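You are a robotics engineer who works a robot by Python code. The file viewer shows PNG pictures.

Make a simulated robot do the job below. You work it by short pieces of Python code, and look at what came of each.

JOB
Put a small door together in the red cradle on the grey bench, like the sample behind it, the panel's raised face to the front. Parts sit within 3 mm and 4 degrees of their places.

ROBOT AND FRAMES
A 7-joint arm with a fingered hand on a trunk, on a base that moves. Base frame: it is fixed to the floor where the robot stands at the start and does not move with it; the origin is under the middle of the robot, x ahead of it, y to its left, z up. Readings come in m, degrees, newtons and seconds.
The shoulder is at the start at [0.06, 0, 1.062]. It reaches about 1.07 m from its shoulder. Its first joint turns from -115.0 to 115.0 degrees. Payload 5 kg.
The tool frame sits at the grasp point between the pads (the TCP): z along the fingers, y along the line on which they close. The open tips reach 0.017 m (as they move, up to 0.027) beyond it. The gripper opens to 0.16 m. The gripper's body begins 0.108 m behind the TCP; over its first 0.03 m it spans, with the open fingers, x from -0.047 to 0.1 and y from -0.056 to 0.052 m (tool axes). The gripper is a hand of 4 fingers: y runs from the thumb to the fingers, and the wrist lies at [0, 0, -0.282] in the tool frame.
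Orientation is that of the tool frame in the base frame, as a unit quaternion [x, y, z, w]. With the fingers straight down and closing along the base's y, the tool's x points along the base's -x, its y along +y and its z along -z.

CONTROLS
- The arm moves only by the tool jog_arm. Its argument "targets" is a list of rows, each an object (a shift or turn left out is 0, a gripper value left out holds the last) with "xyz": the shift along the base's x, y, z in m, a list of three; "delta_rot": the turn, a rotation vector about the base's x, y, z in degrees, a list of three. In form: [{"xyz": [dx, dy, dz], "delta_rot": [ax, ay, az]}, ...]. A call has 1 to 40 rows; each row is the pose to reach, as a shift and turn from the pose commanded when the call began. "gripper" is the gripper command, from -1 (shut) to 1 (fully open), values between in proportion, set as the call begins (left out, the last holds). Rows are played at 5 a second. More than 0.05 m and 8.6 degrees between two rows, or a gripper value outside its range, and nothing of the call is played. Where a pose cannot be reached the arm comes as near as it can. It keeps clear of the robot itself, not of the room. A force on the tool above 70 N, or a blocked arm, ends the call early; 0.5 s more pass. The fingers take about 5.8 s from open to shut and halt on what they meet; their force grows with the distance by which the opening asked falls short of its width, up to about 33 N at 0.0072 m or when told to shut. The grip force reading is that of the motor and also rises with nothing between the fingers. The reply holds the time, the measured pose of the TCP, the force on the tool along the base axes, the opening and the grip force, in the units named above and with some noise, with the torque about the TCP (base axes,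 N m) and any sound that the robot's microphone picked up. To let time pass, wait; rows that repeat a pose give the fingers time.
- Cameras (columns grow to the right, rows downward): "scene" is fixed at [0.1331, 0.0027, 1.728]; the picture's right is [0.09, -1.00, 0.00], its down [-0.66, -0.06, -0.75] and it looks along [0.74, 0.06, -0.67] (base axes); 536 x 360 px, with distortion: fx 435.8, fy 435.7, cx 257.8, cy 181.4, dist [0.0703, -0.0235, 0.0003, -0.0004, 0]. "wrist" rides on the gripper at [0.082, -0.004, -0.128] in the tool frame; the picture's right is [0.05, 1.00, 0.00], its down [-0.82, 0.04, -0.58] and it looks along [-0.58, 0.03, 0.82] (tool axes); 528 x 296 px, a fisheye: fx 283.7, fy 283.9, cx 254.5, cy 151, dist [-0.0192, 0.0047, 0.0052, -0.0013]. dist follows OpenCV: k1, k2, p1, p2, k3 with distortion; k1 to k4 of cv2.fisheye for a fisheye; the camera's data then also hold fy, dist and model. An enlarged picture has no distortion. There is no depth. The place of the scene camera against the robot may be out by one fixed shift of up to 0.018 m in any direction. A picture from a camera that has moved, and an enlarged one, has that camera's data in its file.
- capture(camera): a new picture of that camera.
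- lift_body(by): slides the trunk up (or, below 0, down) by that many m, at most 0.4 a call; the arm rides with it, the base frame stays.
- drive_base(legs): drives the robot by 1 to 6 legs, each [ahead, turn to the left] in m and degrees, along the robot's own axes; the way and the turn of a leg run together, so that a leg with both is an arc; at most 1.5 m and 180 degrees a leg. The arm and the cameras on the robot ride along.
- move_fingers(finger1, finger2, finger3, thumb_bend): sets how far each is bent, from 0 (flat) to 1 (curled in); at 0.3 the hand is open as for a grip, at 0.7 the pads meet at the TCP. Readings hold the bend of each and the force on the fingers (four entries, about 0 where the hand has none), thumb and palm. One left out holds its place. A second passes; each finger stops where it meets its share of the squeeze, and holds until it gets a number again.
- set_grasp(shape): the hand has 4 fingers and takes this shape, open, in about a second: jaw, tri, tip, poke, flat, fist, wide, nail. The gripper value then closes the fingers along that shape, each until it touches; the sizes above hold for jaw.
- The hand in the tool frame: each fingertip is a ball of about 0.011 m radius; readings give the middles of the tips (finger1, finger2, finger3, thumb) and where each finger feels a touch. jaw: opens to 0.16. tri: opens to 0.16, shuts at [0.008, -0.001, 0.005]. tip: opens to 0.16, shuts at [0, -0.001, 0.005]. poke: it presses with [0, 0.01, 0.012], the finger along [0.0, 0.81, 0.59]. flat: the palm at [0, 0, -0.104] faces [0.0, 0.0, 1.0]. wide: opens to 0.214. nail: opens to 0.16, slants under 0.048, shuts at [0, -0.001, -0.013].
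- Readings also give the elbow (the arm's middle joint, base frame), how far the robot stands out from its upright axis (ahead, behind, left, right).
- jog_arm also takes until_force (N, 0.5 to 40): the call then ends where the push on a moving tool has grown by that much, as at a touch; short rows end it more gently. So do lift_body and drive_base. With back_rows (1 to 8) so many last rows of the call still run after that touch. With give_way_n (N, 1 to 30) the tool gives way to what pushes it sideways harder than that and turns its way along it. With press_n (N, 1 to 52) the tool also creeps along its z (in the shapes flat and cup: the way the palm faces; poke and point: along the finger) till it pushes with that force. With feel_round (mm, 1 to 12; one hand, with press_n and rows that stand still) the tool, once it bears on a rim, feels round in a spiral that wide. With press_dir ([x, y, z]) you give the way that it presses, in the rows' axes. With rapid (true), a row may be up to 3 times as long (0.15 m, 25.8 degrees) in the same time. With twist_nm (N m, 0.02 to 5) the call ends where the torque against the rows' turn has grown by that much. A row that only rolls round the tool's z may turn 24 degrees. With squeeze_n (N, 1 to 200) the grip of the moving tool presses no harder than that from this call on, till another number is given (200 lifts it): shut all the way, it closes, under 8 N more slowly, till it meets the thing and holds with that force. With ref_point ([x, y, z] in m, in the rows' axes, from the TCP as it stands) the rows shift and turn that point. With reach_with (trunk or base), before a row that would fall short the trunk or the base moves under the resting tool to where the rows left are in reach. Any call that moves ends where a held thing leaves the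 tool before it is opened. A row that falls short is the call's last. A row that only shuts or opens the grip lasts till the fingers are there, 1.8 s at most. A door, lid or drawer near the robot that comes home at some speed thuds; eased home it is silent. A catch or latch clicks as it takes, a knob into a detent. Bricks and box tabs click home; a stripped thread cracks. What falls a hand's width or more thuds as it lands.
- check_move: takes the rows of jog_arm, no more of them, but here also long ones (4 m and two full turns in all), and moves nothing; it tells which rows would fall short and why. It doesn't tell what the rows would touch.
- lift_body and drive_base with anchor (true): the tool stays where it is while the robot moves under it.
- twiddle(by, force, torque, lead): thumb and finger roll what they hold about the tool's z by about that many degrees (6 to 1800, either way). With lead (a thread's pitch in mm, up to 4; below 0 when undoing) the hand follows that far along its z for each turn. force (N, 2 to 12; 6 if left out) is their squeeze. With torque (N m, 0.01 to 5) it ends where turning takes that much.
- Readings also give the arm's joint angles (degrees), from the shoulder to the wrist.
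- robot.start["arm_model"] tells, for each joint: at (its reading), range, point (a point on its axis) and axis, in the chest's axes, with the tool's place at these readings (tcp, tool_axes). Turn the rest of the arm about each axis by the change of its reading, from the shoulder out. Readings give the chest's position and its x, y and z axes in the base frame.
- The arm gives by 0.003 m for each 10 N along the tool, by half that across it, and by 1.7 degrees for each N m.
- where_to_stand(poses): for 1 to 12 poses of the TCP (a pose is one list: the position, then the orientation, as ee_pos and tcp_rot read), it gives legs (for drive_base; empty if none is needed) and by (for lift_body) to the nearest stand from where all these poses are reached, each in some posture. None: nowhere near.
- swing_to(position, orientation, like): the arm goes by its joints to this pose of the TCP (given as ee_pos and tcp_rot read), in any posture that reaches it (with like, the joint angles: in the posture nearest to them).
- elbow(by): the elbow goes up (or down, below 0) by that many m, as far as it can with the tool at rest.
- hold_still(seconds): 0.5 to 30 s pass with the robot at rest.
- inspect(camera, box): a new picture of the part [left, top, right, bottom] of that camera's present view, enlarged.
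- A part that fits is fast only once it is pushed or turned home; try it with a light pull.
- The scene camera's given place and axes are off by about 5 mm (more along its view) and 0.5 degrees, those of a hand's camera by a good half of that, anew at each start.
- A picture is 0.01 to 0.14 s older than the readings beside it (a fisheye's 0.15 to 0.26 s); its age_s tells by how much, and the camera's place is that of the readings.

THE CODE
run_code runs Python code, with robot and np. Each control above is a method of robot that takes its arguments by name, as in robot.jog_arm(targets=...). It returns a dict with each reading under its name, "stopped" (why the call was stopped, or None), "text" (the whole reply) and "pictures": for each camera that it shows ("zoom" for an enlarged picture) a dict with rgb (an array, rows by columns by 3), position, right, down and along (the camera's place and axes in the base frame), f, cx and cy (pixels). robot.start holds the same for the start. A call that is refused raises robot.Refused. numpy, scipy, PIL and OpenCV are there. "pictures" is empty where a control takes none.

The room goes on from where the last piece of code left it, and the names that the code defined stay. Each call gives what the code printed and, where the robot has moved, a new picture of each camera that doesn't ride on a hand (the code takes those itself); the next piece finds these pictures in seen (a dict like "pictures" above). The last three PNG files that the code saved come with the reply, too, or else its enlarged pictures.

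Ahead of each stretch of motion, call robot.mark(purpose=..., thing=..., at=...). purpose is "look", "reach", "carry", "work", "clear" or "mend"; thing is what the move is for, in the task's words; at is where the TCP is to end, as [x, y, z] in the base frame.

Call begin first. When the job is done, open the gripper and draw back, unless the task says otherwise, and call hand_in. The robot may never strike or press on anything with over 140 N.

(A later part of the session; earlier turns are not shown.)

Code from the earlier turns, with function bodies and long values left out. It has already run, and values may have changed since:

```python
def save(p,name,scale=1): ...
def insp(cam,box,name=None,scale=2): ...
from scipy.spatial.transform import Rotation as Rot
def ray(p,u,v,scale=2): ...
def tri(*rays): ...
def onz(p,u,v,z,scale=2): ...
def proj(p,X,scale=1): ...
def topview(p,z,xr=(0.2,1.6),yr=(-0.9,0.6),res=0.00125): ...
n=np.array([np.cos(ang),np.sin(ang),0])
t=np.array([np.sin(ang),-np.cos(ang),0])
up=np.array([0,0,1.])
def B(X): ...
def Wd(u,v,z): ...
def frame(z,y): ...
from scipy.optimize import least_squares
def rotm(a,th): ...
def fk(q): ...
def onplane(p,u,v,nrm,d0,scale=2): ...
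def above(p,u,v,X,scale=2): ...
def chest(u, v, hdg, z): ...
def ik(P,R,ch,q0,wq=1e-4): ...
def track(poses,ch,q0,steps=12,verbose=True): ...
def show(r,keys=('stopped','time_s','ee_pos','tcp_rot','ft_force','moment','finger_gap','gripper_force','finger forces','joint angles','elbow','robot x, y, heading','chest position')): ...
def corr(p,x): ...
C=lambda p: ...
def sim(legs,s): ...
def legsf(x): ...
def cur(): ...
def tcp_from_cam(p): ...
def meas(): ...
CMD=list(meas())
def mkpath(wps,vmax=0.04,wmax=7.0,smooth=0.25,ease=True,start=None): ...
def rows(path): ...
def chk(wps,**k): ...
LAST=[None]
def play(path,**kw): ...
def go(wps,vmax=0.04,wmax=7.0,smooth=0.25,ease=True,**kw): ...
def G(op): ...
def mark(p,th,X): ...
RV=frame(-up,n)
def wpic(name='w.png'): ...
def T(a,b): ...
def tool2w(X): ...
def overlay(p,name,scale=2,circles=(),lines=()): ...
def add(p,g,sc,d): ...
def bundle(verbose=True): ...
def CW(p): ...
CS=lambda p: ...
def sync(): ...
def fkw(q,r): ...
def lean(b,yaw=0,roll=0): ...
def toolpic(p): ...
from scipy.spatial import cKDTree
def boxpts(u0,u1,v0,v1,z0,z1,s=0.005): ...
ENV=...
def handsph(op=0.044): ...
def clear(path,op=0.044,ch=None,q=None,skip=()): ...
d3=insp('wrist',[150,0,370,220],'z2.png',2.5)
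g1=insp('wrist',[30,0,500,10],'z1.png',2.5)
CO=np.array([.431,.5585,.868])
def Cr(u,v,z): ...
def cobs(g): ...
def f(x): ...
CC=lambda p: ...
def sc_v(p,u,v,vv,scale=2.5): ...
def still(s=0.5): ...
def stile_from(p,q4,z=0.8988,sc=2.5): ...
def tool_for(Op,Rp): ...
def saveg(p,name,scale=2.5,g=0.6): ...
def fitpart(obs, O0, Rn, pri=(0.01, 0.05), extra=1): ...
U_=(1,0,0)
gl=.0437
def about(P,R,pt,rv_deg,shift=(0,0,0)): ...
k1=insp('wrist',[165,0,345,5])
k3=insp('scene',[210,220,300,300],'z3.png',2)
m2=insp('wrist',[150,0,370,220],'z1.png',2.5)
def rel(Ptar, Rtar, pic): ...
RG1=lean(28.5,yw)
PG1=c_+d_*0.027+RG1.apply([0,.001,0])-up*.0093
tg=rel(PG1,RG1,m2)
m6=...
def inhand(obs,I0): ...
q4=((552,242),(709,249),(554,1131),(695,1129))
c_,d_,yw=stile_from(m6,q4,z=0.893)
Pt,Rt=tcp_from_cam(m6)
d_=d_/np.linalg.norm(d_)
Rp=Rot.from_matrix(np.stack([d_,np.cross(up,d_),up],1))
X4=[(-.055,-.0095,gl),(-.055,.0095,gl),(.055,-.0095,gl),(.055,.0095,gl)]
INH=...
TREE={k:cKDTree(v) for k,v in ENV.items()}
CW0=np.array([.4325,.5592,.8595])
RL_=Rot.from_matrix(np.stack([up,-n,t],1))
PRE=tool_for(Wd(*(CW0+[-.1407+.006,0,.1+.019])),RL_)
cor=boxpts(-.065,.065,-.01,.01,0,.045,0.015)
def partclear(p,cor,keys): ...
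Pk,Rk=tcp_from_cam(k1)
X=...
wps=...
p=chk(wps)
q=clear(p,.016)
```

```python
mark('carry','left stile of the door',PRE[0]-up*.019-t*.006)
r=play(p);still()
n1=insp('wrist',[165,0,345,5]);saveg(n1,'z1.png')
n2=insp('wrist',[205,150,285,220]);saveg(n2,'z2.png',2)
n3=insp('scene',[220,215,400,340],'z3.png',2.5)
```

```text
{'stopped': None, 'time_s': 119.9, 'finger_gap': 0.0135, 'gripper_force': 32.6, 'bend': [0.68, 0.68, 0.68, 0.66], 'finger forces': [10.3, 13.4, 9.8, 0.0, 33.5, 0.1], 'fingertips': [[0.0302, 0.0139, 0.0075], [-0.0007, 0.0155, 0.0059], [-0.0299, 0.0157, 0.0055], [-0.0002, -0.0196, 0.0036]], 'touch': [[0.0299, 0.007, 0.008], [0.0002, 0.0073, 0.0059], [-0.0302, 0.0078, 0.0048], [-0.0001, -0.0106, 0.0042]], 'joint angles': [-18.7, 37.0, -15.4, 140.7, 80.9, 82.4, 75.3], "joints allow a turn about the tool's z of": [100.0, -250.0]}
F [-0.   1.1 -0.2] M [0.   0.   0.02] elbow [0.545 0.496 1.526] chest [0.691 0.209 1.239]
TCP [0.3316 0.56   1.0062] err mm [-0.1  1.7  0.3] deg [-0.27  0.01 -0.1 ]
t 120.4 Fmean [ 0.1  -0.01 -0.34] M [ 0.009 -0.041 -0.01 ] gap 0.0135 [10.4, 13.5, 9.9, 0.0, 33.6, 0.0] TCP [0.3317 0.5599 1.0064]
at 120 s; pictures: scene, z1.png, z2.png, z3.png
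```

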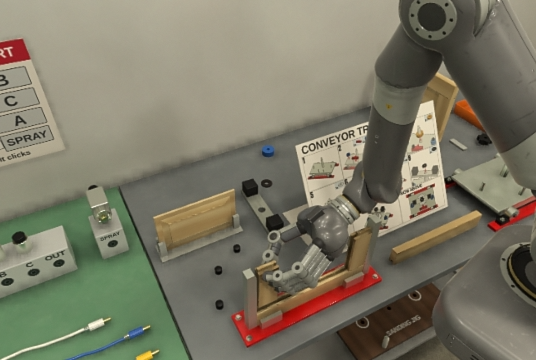

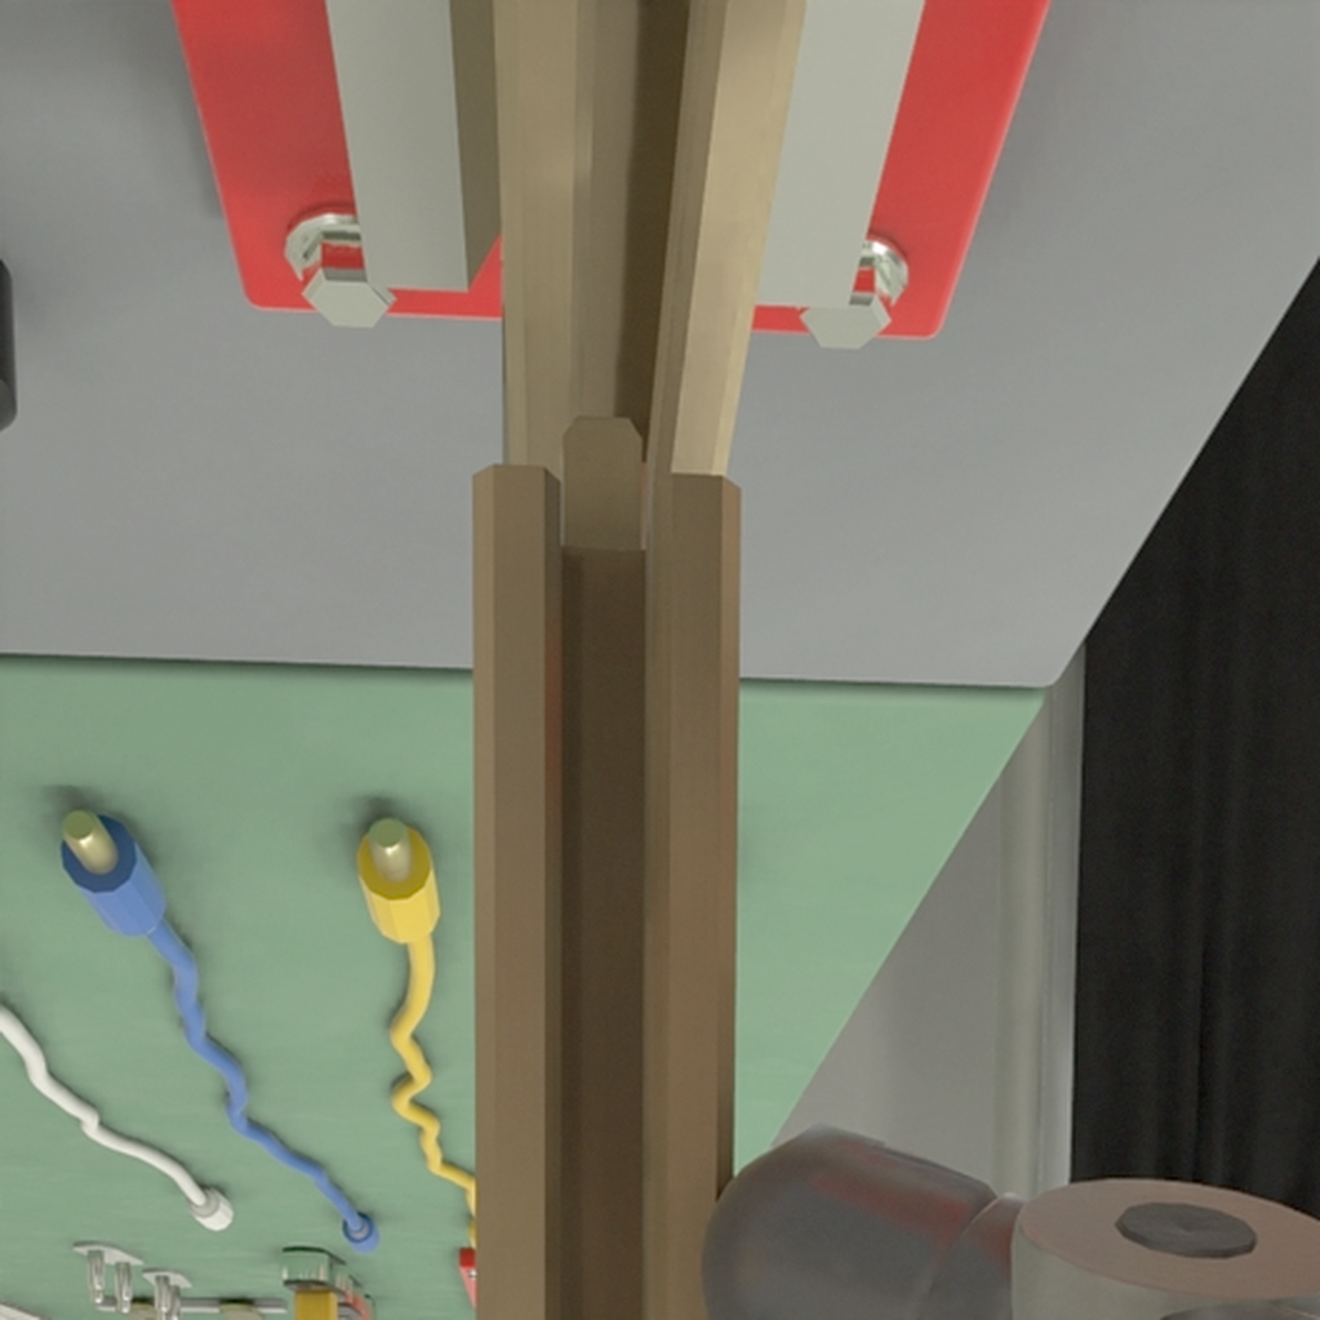

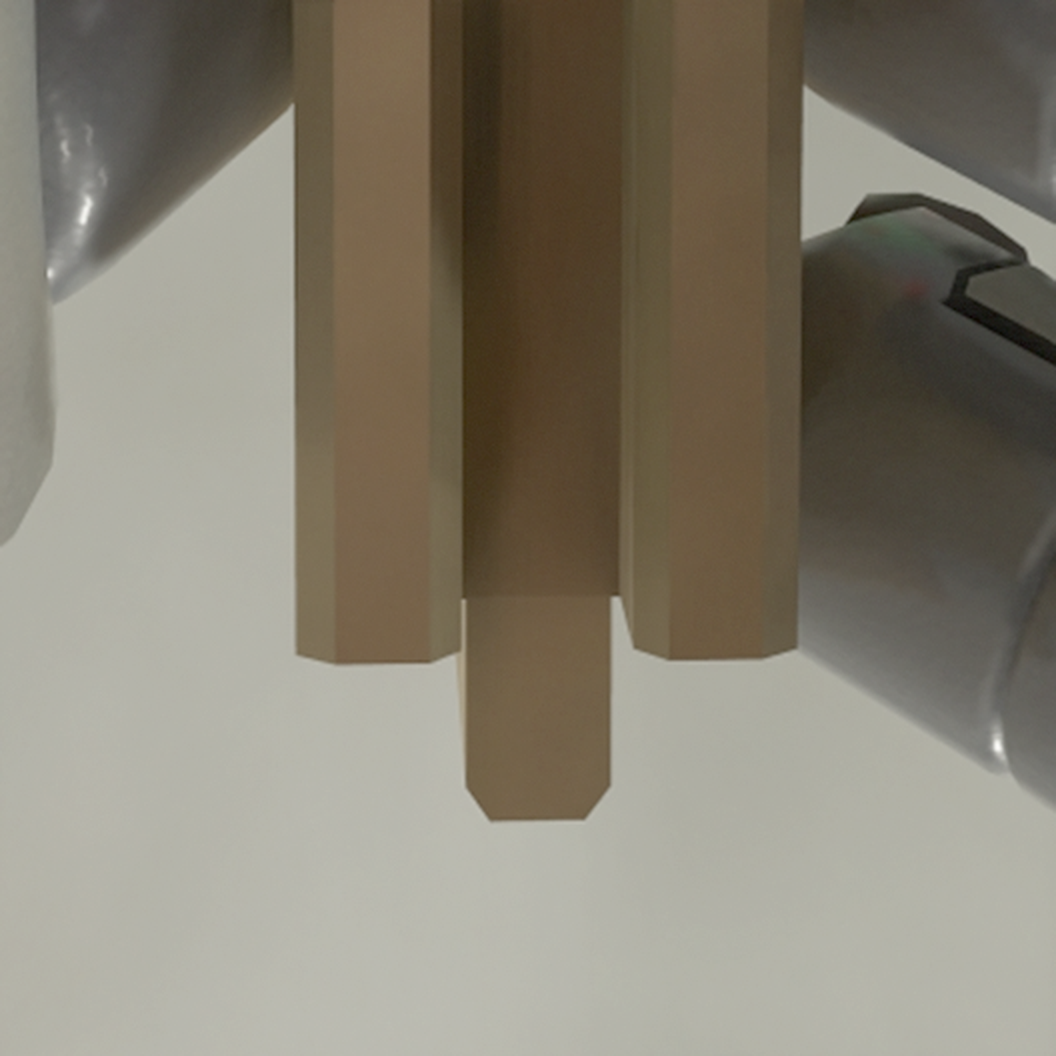

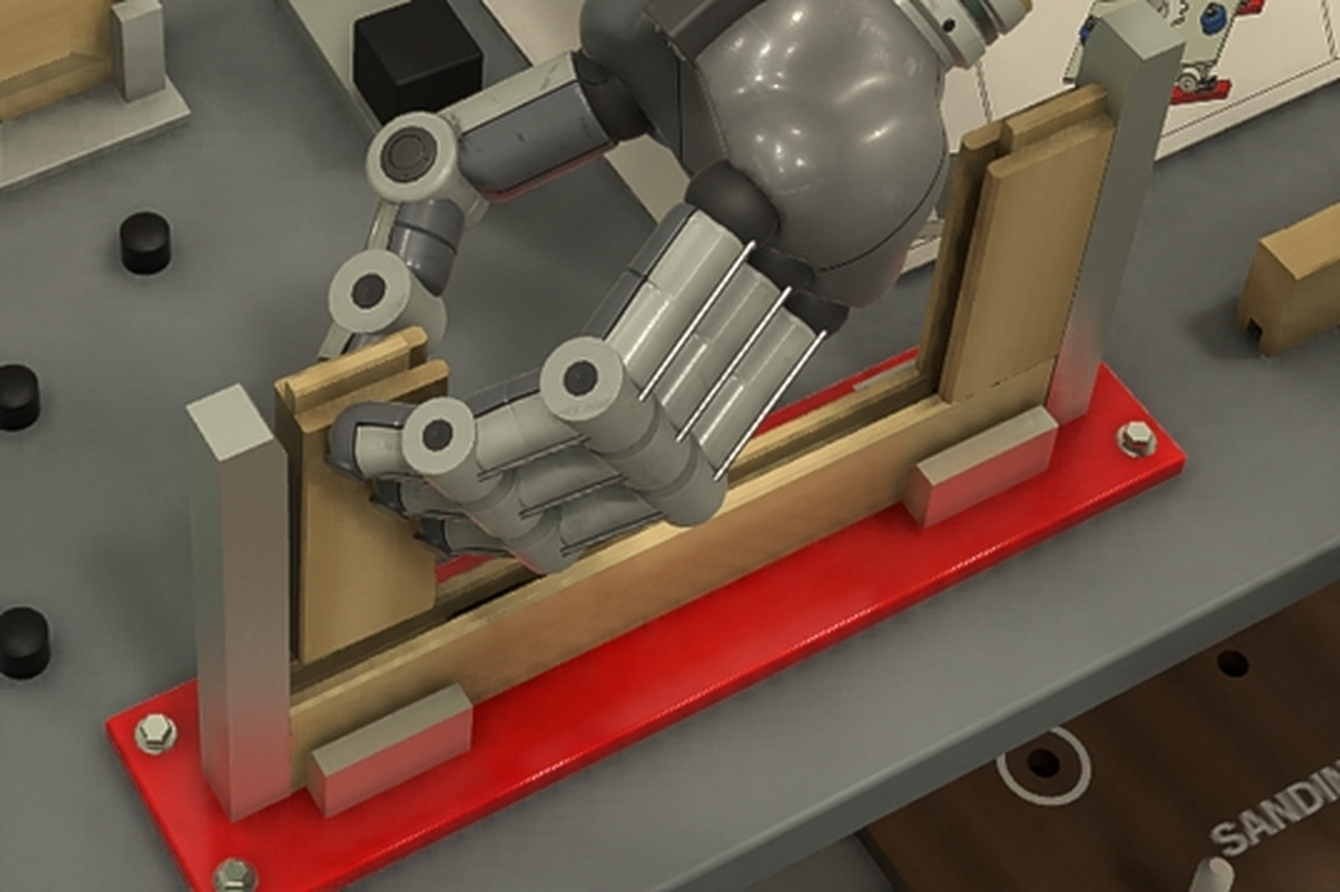

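```python
obs=[(n1,367,284,2.5,'c',(-.1347,.0219,.0237),None),(n1,850,306,2.5,'c',(-.1347,-.0219,.0237),None),(n1,326,0,2.5,'c',(0,.0219,.0237),U_),(n1,925,0,2.5,'c',(0,-.0219,.0237),U_),
(n1,171,0,2.5,'c',(0,.04,-.001),U_),(n1,242,293,2.5,'c',(0,.04,-.001),U_),(n1,1052,0,2.5,'c',(0,-.04,-.001),U_),(n1,943,325,2.5,'c',(0,-.04,-.001),U_),
(n1,494,0,2.5,'A',(0,.0095,gl),U_),(n1,807,0,2.5,'A',(0,-.0095,gl),U_),(n1,503,300,2.5,'A',(0,.0095,gl),U_),(n1,726,470,2.5,'A',(0,-.0095,gl),U_),
(n1,473,476,2.5,'p',(-.055,-.0095,gl),None),(n1,741,488,2.5,'p',(-.055,.0095,gl),None),(n1,603,417,2.5,'p',(-.0645,0,.035),None),
(n2,296,654,2,'p',(.055,-.0095,gl),None),(n2,798,648,2,'p',(.055,.0095,gl),None),(n2,538,820,2,'p',(.0645,0,.035),None),
(n3,303,432,2.5,'p',(.055,.0095,.001),None),(n3,306,664,2.5,'p',(-.055,.0095,.001),None),(n3,432,610,2.5,'p',(-.055,.0095,gl),None),(n3,447,375,2.5,'p',(.055,.0095,gl),None)]
RnL=np.array([[0,0,1.],[0,-1,0],[1,0,0]]).T;OL=np.array([-.1402,0,.1])
x=fitpart(obs,OL,RnL)
ten=x[:3]+Rot.from_rotvec(x[3:6]).apply(RnL@[-.06,0,.0175]);print(ten)
```

```text
part off mm [ 5.    2.26 17.75] +- [0.29 0.4  0.28] deg [-0.13  0.55 -0.88] +- [0.15 0.31 0.58]
cam mm [-0.   0.4 -2.1] deg [0.01 0.02 0.06] rail v -0.43 res [1.  1.6 0.6 1.  1.8 0.6 1.1 1.4 0.6 0.  0.1 0.2 0.1 0.7 0.8 0.4 0.5 0.2 1.7 2.  2.  0.9]
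[ 0.0219  0.0019 -0.0424]
at 120 s; pictures: none, as the robot has not moved
```

```python
pt=CMD[0]+CMD[1].apply(INH[0]+INH[1].apply([-.06,0,.0175]))
P1,R1=about(*CMD,pt,(.13,-.4,.8),(-.004,-.0023,-.004))
path=mkpath([(P1,R1)],vmax=.003,wmax=1,ease=False)+[(P1-up*d,R1) for d in np.arange(.0015,.0196,.0015)]
mark('work','left stile of the door',P1-up*.014)
z0=meas()[0][2]
r=play(path,until_force=10);still();dz=z0-meas()[0][2];print(dz)
n4=insp('wrist',[165,0,345,5]);saveg(n4,'z1.png')
n5=insp('scene',[225,250,335,340],'z2.png',2.5)
```

```text
{'stopped': "stopped in row 16: the force on the tool changed by as much as was asked; the commanded pose now lies on the row's line, as far along as the tool got", 'time_s': 124.1, 'finger_gap': 0.0134, 'gripper_force': 32.8, 'bend': [0.68, 0.68, 0.68, 0.66], 'finger forces': [10.6, 13.4, 9.2, 0.0, 33.3, 0.0], 'fingertips': [[0.0302, 0.0139, 0.0075], [-0.0007, 0.0155, 0.0059], [-0.0299, 0.0157, 0.0055], [-0.0002, -0.0196, 0.0036]], 'touch': [[0.0301, 0.0066, 0.0056], [0.0002, 0.008, 0.0056], [-0.0312, 0.0075, 0.0052], [0.0004, -0.0116, 0.0045]], 'joint angles': [-18.9, 39.9, -14.4, 139.6, 82.3, 82.4, 73.0], "joints allow a turn about the tool's z of": [100.0, -240.0], 'stopped in row 16': "the force on the tool changed by as much as was asked; the commanded pose now lies on the row's line, as far along as the tool got"}
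F [-0.3  0.4  3. ] M [-0.02 -0.01  0.01] elbow [0.533 0.507 1.513] chest [0.692 0.209 1.239]
TCP [0.3273 0.5573 0.9882] err mm [0.2 1.3 5.8] deg [ 0.09 -0.02  0.04]
t 124.6 Fmean [0.2  0.25 2.71] M [ 0.001 -0.072  0.   ] gap 0.0134 [10.6, 13.5, 9.4, 0.0, 33.4, 0.0] TCP [0.3274 0.5571 0.9882]
0.018207769147423725
at 125 s; pictures: scene, z1.png, z2.png
```

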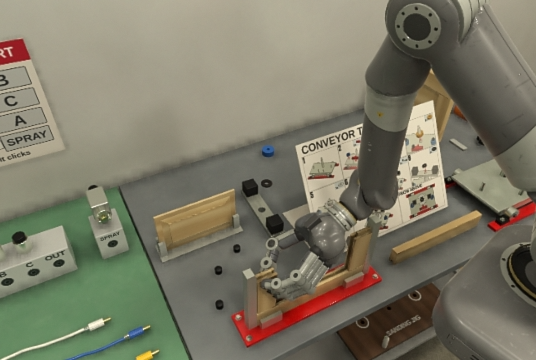

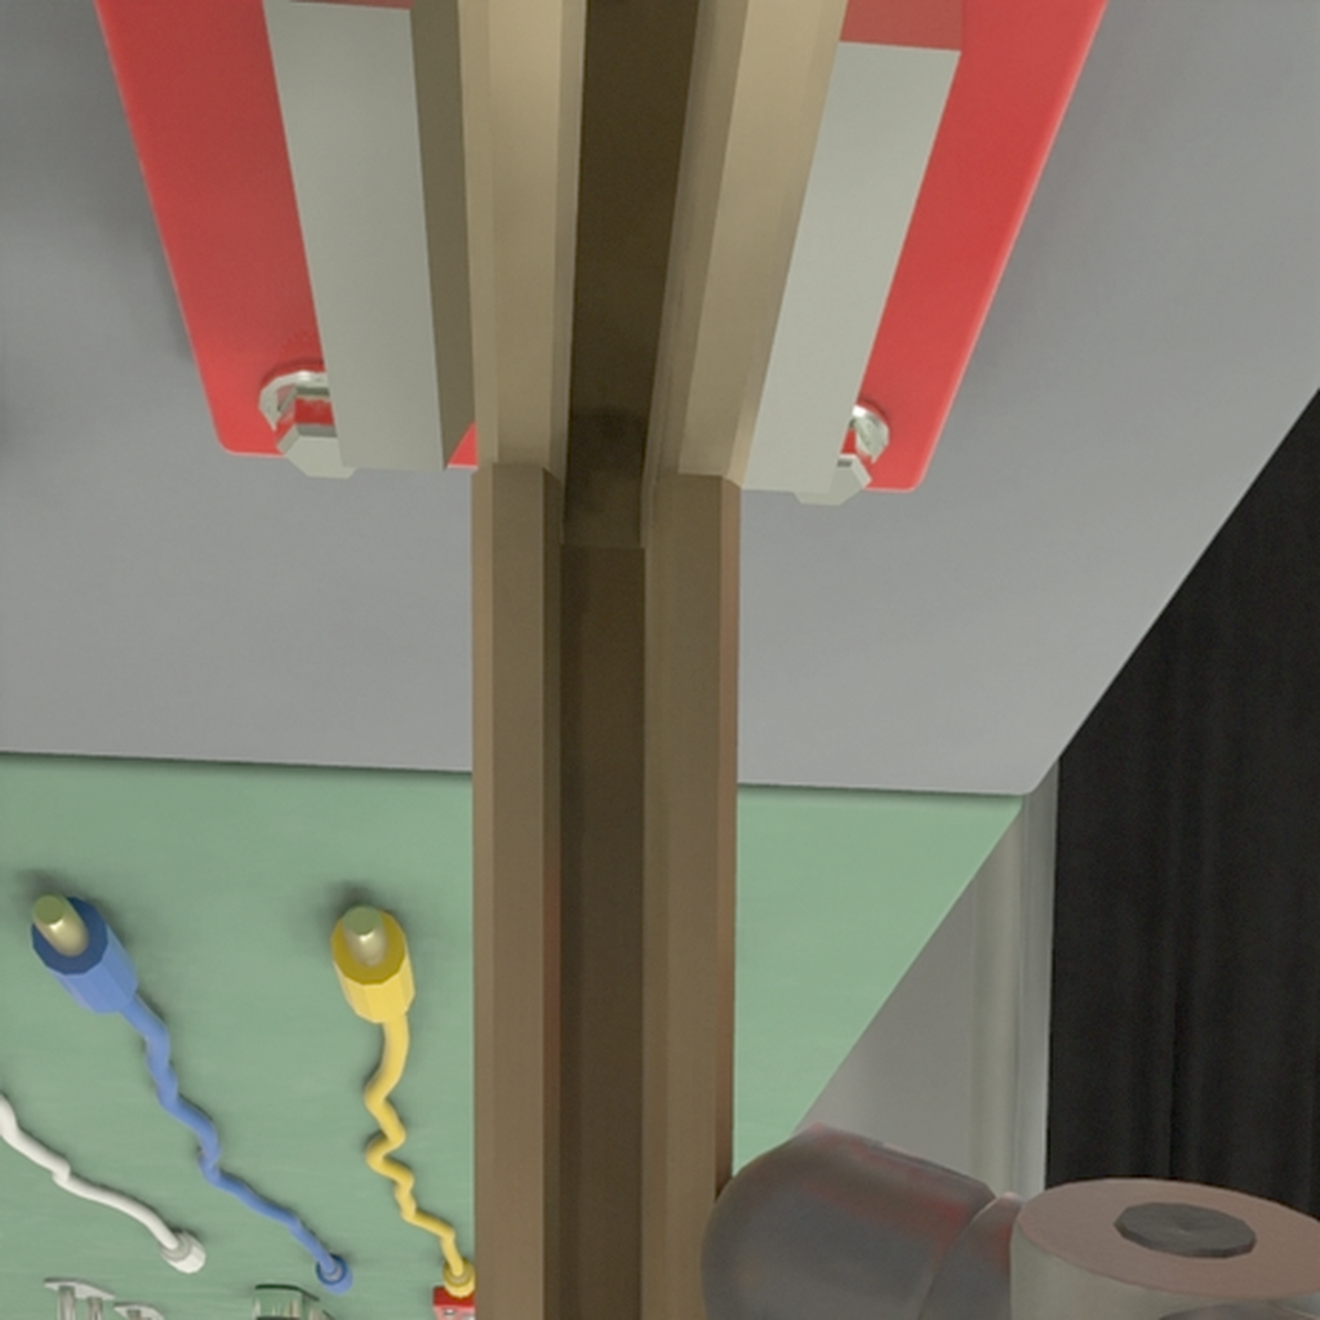

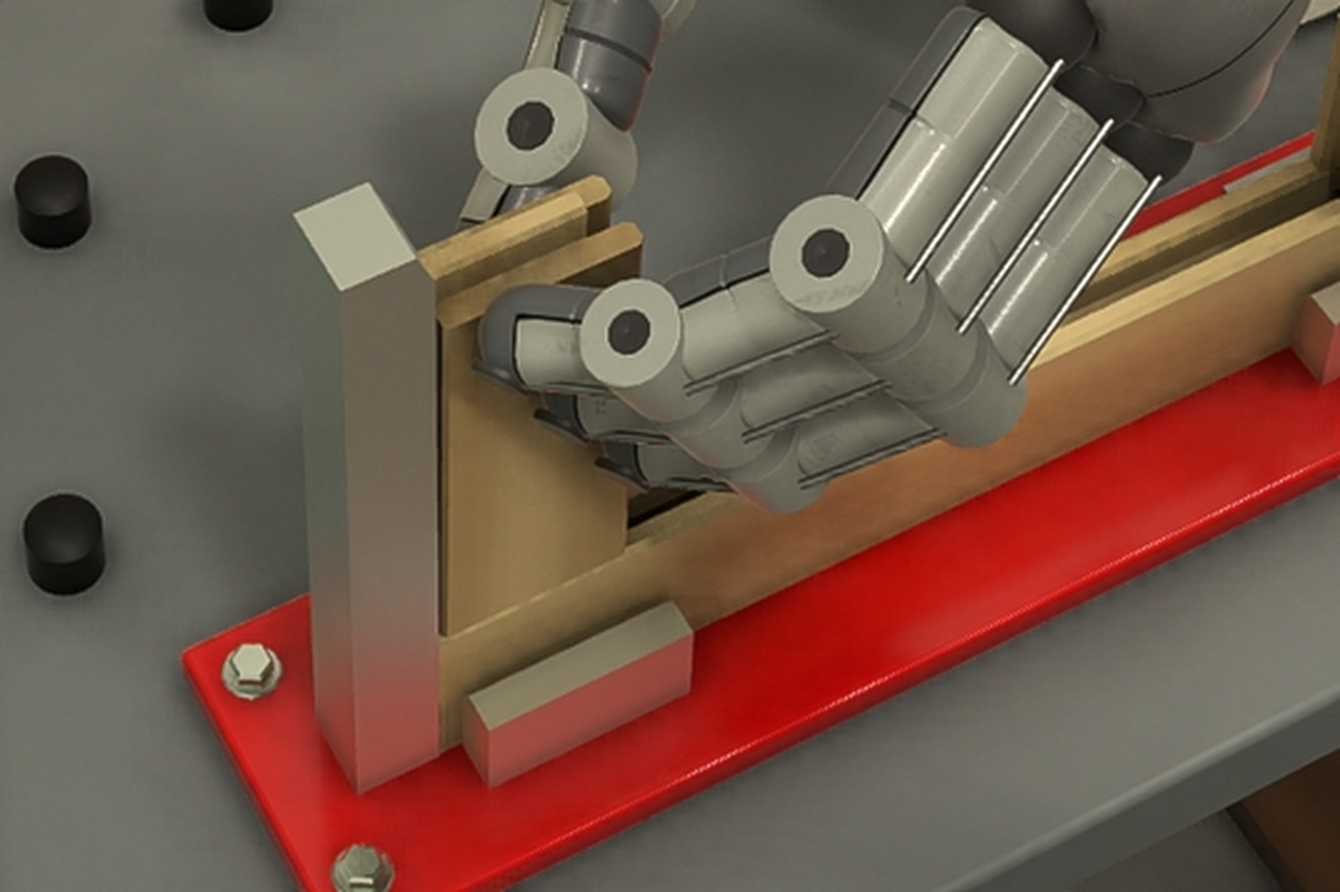

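```python
r=play([(CMD[0]-t*d+up*.0002,CMD[1]) for d in (.0008,.0016,.0024)],until_force=6);still()
mark('clear','left stile of the door',CMD[0]+up*.12)
r=play([tuple(CMD)],gripper=G(0.040))
n6=insp('scene',[225,250,335,340],'z1.png',2.5)
o1=insp('scene',[140,180,255,268],'z2.png',2.5)
```

```text
{'stopped': None, 'time_s': 125.6, 'finger_gap': 0.0134, 'gripper_force': 32.9, 'bend': [0.68, 0.68, 0.68, 0.66], 'finger forces': [10.9, 13.5, 9.2, 0.0, 33.4, 0.0], 'fingertips': [[0.0302, 0.0139, 0.0075], [-0.0007, 0.0155, 0.0059], [-0.0299, 0.0157, 0.0055], [-0.0002, -0.0196, 0.0036]], 'touch': [[0.0295, 0.0072, 0.0058], [-0.0002, 0.0084, 0.0055], [-0.0302, 0.0077, 0.0054], [0.0001, -0.0111, 0.0043]], 'joint angles': [-19.1, 39.9, -14.4, 139.5, 82.6, 82.2, 73.3], "joints allow a turn about the tool's z of": [100.0, -240.0]}
F [ 0.6 -0.4  0.8] M [-0.01 -0.1  -0.07] elbow [0.531 0.507 1.512] chest [0.692 0.209 1.239]
TCP [0.3249 0.5582 0.989 ] err mm [-0.1  0.9  0.5] deg [-0.13 -0.04  0.02]
t 126.1 Fmean [ 0.86 -0.09  0.75] M [-0.007 -0.103 -0.04 ] gap 0.0134 [10.8, 13.4, 9.2, 0.1, 33.5, 0.0] TCP [0.3248 0.5582 0.9889]
{'stopped': None, 'time_s': 127.3, 'mean force': [0.17, -0.42, 0.57], 'finger_gap': 0.0397, 'gripper_force': 0.1, 'bend': [0.6, 0.6, 0.6, 0.6], 'finger forces': [0.0, 0.0, 0.1, 0.0, 0.0, 0.0], 'fingertips': [[0.0304, 0.0312, 0.0058], [-0.0006, 0.03, 0.007], [-0.0299, 0.0299, 0.0064], [0.0004, -0.0322, 0.0038]], 'joint angles': [-19.1, 40.0, -14.3, 139.5, 82.6, 82.3, 73.1], "joints allow a turn about the tool's z of": [100.0, -240.0]}
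F [ 0.  -0.4  0.5] M [0.03 0.01 0.01] elbow [0.529 0.504 1.514] chest [0.691 0.209 1.239]
TCP [0.3241 0.5588 0.9887] err mm [-0.8  1.5  0.3] deg [-0.11  0.07  0.  ]
at 127 s; pictures: scene, z1.png, z2.png
```

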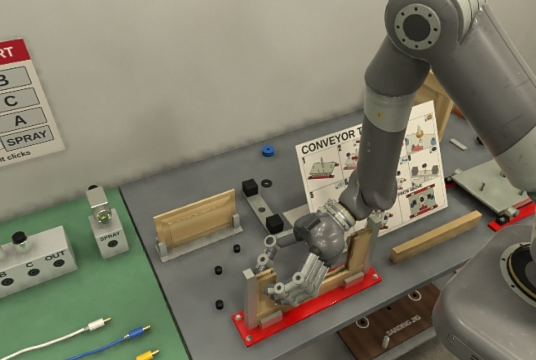

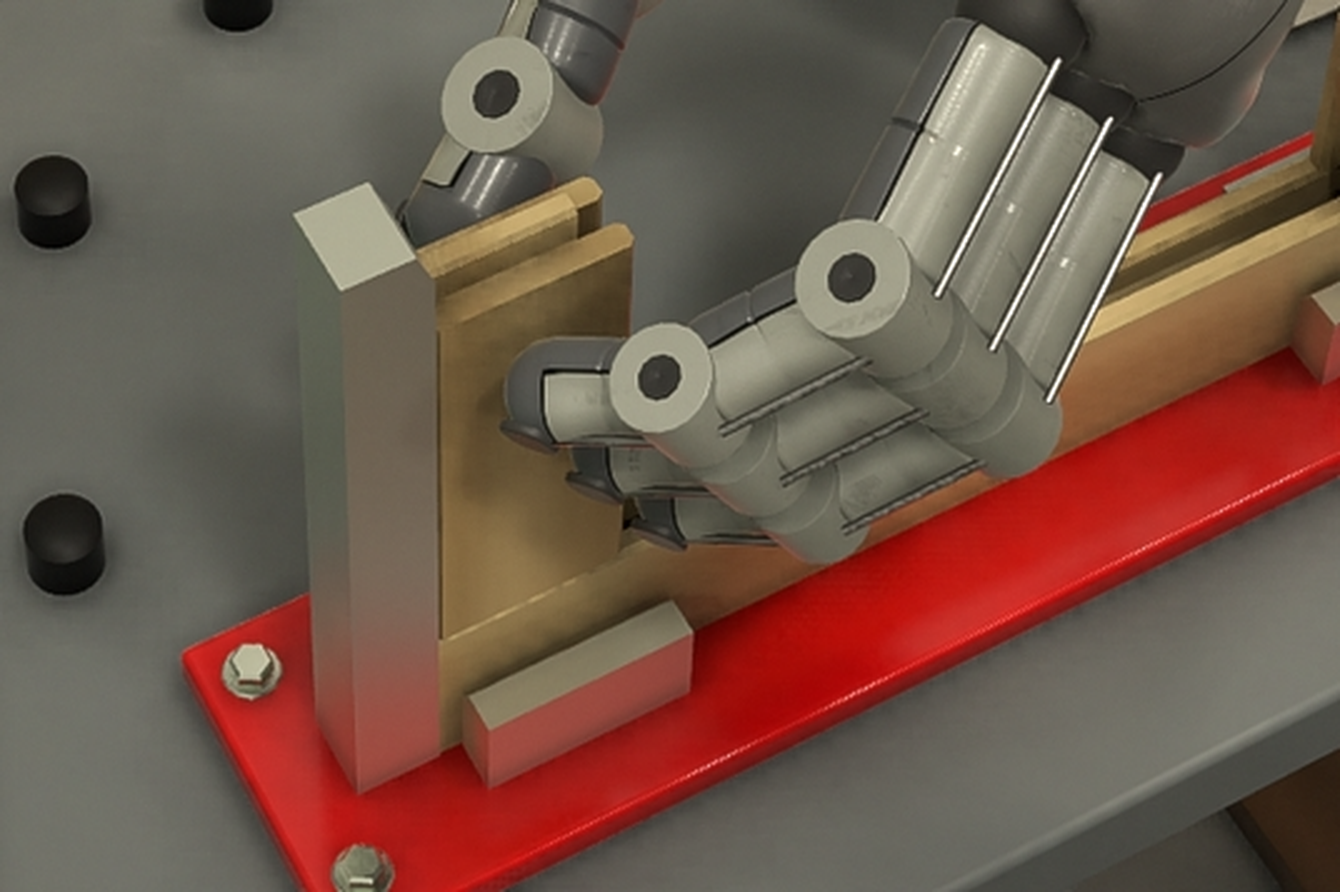

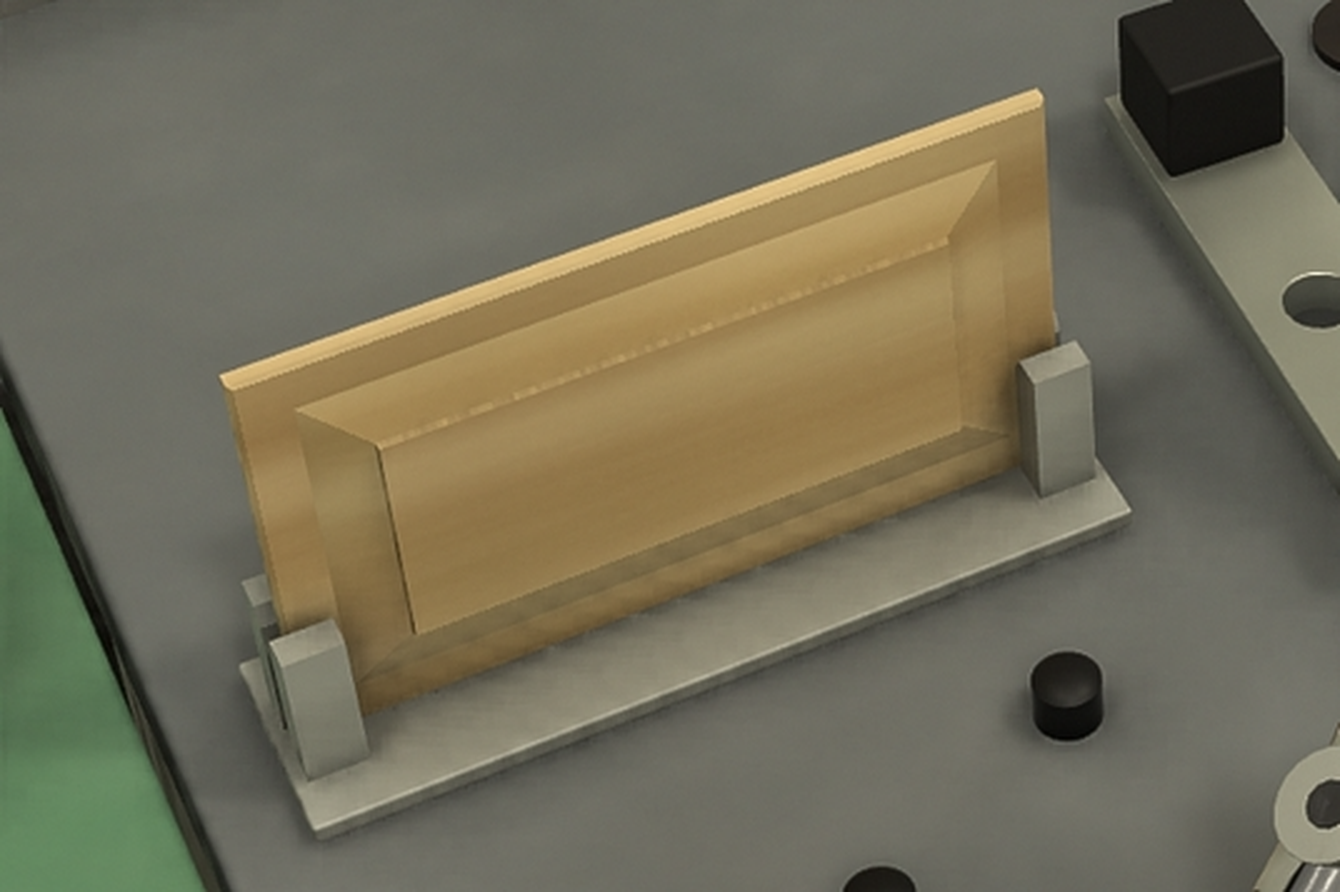

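```python
def S2A(X): return B(X)-CO+CW0
b0=[onz(CC(o1),*q,CO[2]-.008+.004,2.5) for q in((370,713),(1015,466))];print([S2A(b) for b in b0])
vp=np.mean([b@n for b in b0])
for q in((232,391),(1044,105),(296,410),(996,161)):print(S2A(onplane(CC(o1),*q,n,vp,2.5)))
for q in((381,449),(948,243),(415,634),(961,426)):print(S2A(onplane(CC(o1),*q,n,vp-.005,2.5)))
print(T((CW(d3),1229,300,2.5),(CW(g1),1255,790,2.5)))
ENV['stileL']=boxpts(.291,.337,.549,.569,.86,1.024);TREE={k:cKDTree(v) for k,v in ENV.items()}
wps=[(CMD[0]+Wd(.003,0,.10),CMD[1]),(Wd(.32,.62,1.125),lean(-35,-150)),(Wd(.29,.76,1.10),lean(-8,-60)),(Wd(.275,.836,1.06),lean(0,-5)),(Wd(.275,.838,1.025),RV)]
p=chk(wps,wmax=8.2);q=clear(p,.04)
print(np.array([B(P) for P,R in p]).round(3).T)
```

```text
[array([0.1903, 0.8424, 0.8555]), array([0.3688, 0.8425, 0.8555])]
[0.1752 0.8425 0.9797]
[0.3826 0.8425 0.9796]
[0.1885 0.8425 0.9667]
[0.3689 0.8425 0.9666]
[0.2051 0.8375 0.9497]
[0.3526 0.8375 0.95  ]
[0.2043 0.8375 0.8832]
[0.3524 0.8375 0.8839]
(array([0.3811, 0.8423, 0.9827]), [0.0003, 0.0003])
31 rows every row is in reach
fingertips at the last pose, as now bent (base frame): [[0.865, 0.262, 1.019], [0.88, 0.237, 1.018], [0.896, 0.211, 1.019], [0.827, 0.203, 1.021]]
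ikerr 0.000 [-21.  52.   1.  65. -22.  75.  15.] {'postL': (0.014, 0, 0), 'postR': (0.03, 0, 26), 'panel': (0.026, 30, 18), 'stileR': (0.012, 2, 30), 'rail': (0.054, 0, 12), 'stileL': (0.008, 3, 12)}
[[0.325 0.325 0.326 0.326 0.326 0.326 0.324 0.322 0.32  0.318 0.316 0.313 0.311 0.308 0.306 0.303 0.301 0.298 0.295 0.293 0.29  0.288 0.286 0.284 0.282 0.279
  0.277 0.276 0.275 0.275 0.275]
 [0.557 0.557 0.558 0.56  0.567 0.576 0.588 0.601 0.614 0.626 0.639 0.651 0.663 0.675 0.687 0.699 0.711 0.723 0.735 0.747 0.759 0.77  0.781 0.792 0.803 0.814
  0.824 0.831 0.836 0.838 0.838]
 [0.994 1.007 1.031 1.056 1.08  1.097 1.107 1.114 1.119 1.121 1.121 1.119 1.117 1.115 1.113 1.111 1.109 1.107 1.104 1.102 1.098 1.094 1.089 1.083 1.077 1.072
  1.062 1.05  1.039 1.03  1.025]]
at 127 s; pictures: scene
```

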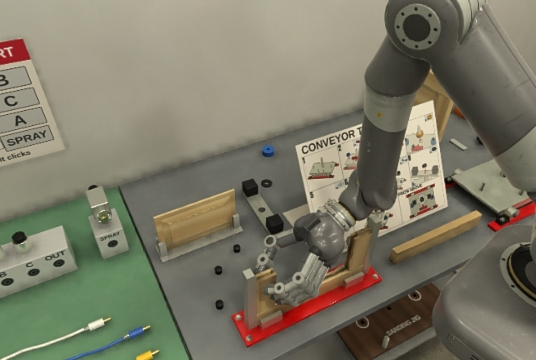

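```python
wps=[(CMD[0]+Wd(.003,0,.118),CMD[1]),(Wd(.32,.62,1.13),lean(-35,-150)),(Wd(.29,.76,1.10),lean(-8,-60)),(Wd(.278,.839,1.06),lean(0,-5)),(Wd(.278,.842,1.025),RV)]
p=chk(wps,wmax=8.0);q=clear(p,.04)
mark('reach','panel of the door',Wd(.278,.842,.935))
r=play(p);still()
o2=insp('wrist',[90,0,420,200],'z1.png',2.5)
o3=insp('wrist',[215,150,285,230],'z2.png',2)
o4=insp('scene',[220,215,400,340],'z3.png',2.5)
```

```text
32 rows every row is in reach
fingertips at the last pose, as now bent (base frame): [[0.87, 0.262, 1.019], [0.885, 0.236, 1.018], [0.901, 0.211, 1.019], [0.832, 0.202, 1.021]]
ikerr 0.000 [-20.  52.   1.  64. -22.  75.  14.] {'postL': (0.014, 0, 0), 'postR': (0.03, 0, 26), 'panel': (0.024, 31, 18), 'stileR': (0.012, 2, 30), 'rail': (0.054, 0, 12), 'stileL': (0.008, 0, 18)}
{'stopped': None, 'time_s': 134.1, 'finger_gap': 0.0399, 'gripper_force': 0.0, 'bend': [0.6, 0.6, 0.6, 0.6], 'finger forces': [0.0, 0.1, 0.1, 0.0, 0.0, 0.1], 'fingertips': [[0.0304, 0.0312, 0.0058], [0.0, 0.0302, 0.0061], [-0.0299, 0.0299, 0.0064], [0.0004, -0.0322, 0.0038]], 'joint angles': [-19.2, 51.8, 2.7, 64.8, -23.2, 74.8, 14.9], "joints allow a turn about the tool's z of": [230.0, -200.0]}
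F [0.8 0.2 0.9] M [ 0.02 -0.    0.01] elbow [0.495 0.543 1.447] chest [0.692 0.209 1.239]
TCP [0.2797 0.8395 1.0244] err mm [ 1.7 -2.5 -0.6] deg [-0.08  0.12 -0.12]
t 134.6 Fmean [-0.23  0.16 -0.23] M [ 0.022 -0.002 -0.01 ] gap 0.0399 [0.1, 0.0, 0.0, 0.0, 0.0, 0.0] TCP [0.2796 0.8395 1.0243]
at 135 s; pictures: scene, z1.png, z2.png, z3.png
```

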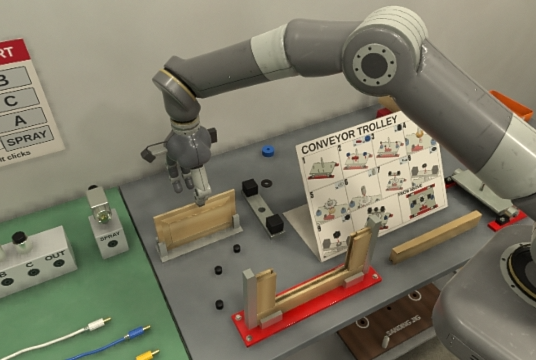

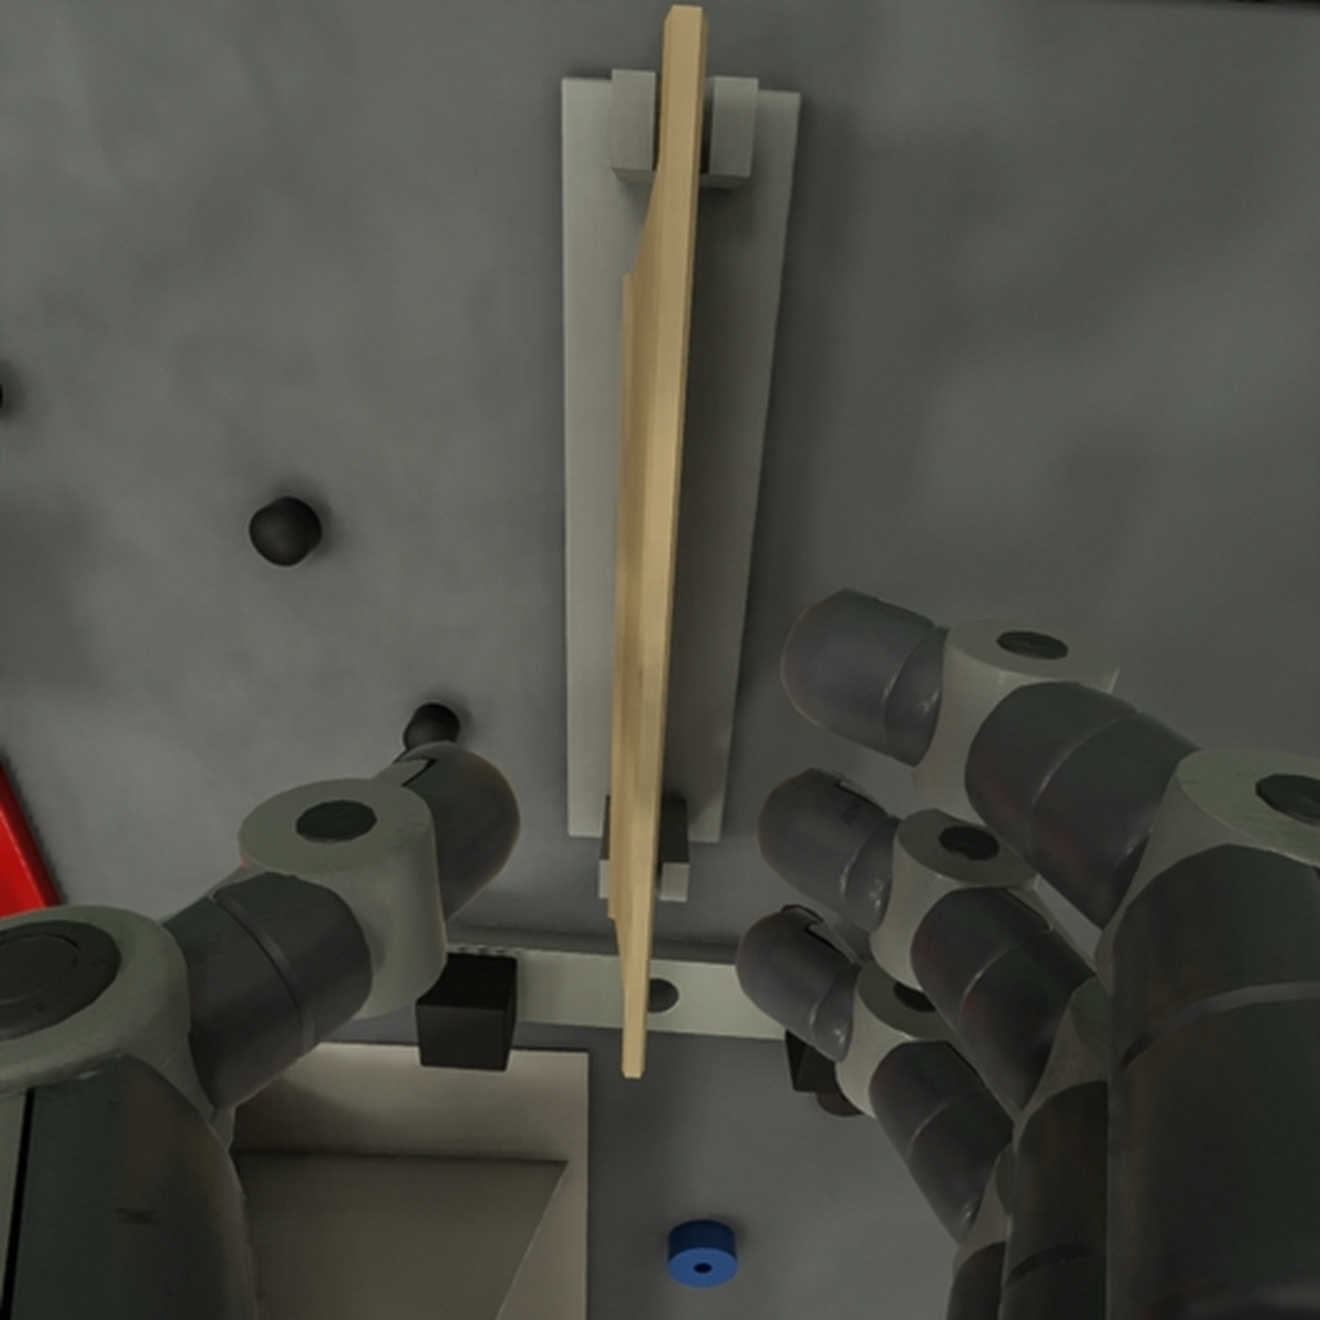

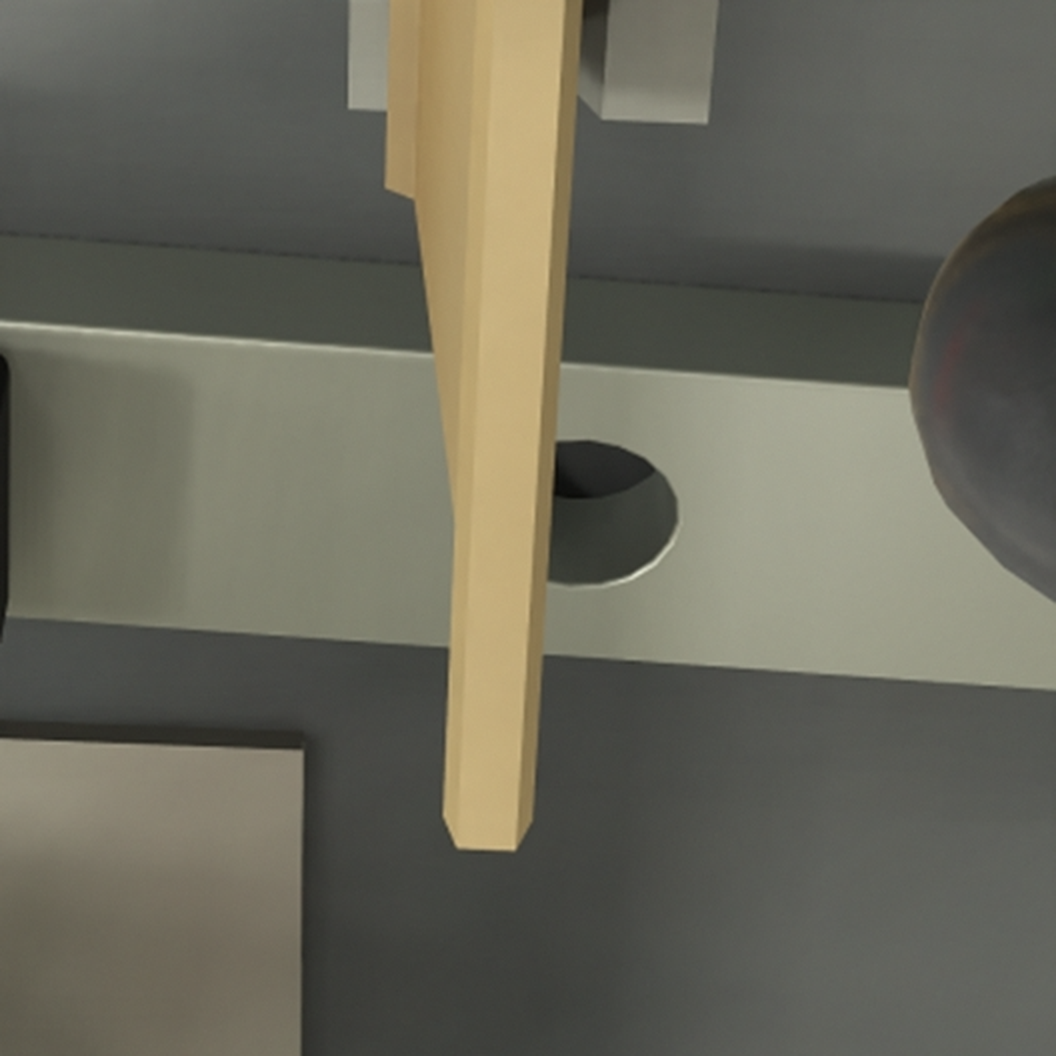

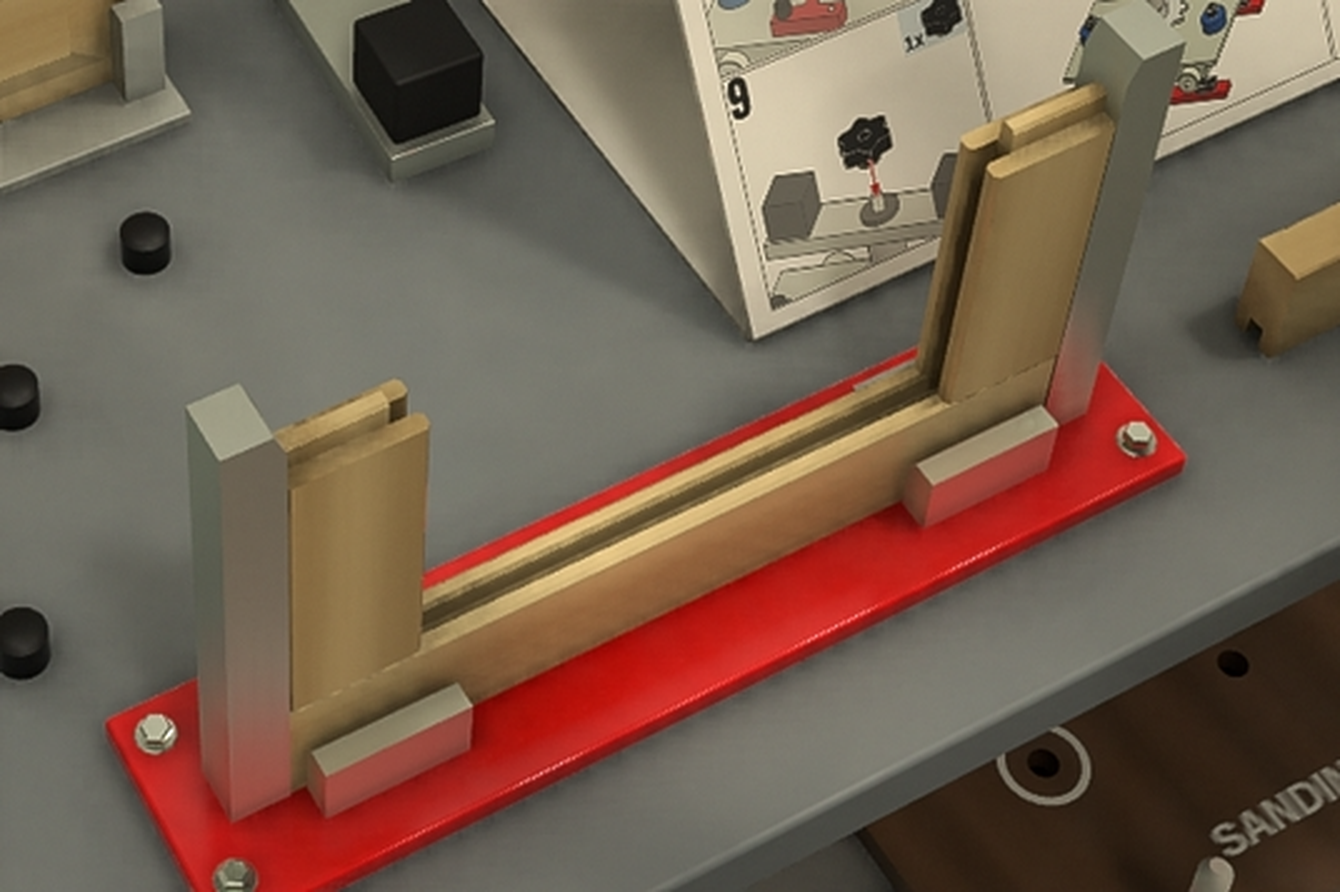

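```python
for z in (0.979,0.981,0.983):
    a=onz(CW(o2),687,6,z,2.5);b=onz(CW(o3),486,850,z);print(z,B(a),B(b),np.linalg.norm(a-b),'tongue',B(onz(CW(o3),443,816,z-.002))[1],B(onz(CW(o3),533,820,z-.002))[1],'field',B(onz(CW(o3),385,187,z-.031)),B(onz(CW(o2),624,279,z-.031,2.5)))
print('rack',B(onz(CW(o2),561,77,.854,2.5)),B(onz(CW(o2),801,93,.854,2.5)),B(onz(CW(o2),568,835,.854,2.5)),B(onz(CW(o2),719,841,.854,2.5)))
```

```text
0.979 [0.1729 0.8417 0.979 ] [0.3892 0.8417 0.979 ] 0.21621526006802097 tongue 0.8386645599021407 0.8448018034701881 field [0.3568 0.8327 0.948 ] [0.2051 0.8329 0.948 ]
0.981 [0.1733 0.8417 0.981 ] [0.3869 0.8417 0.981 ] 0.21363647864865407 tongue 0.8386765456223517 0.8447414535382403 field [0.3552 0.8328 0.95  ] [0.205 0.833 0.95 ]
0.983 [0.1736 0.8417 0.983 ] [0.3847 0.8416 0.983 ] 0.21105769722928705 tongue 0.8386885313425625 0.8446811036062926 field [0.3537 0.8329 0.952 ] [0.205 0.833 0.952]
rack [0.166  0.8128 0.854 ] [0.166  0.8729 0.854 ] [0.3901 0.8127 0.854 ] [0.3898 0.8727 0.854 ]
at 135 s; pictures: none, as the robot has not moved
```

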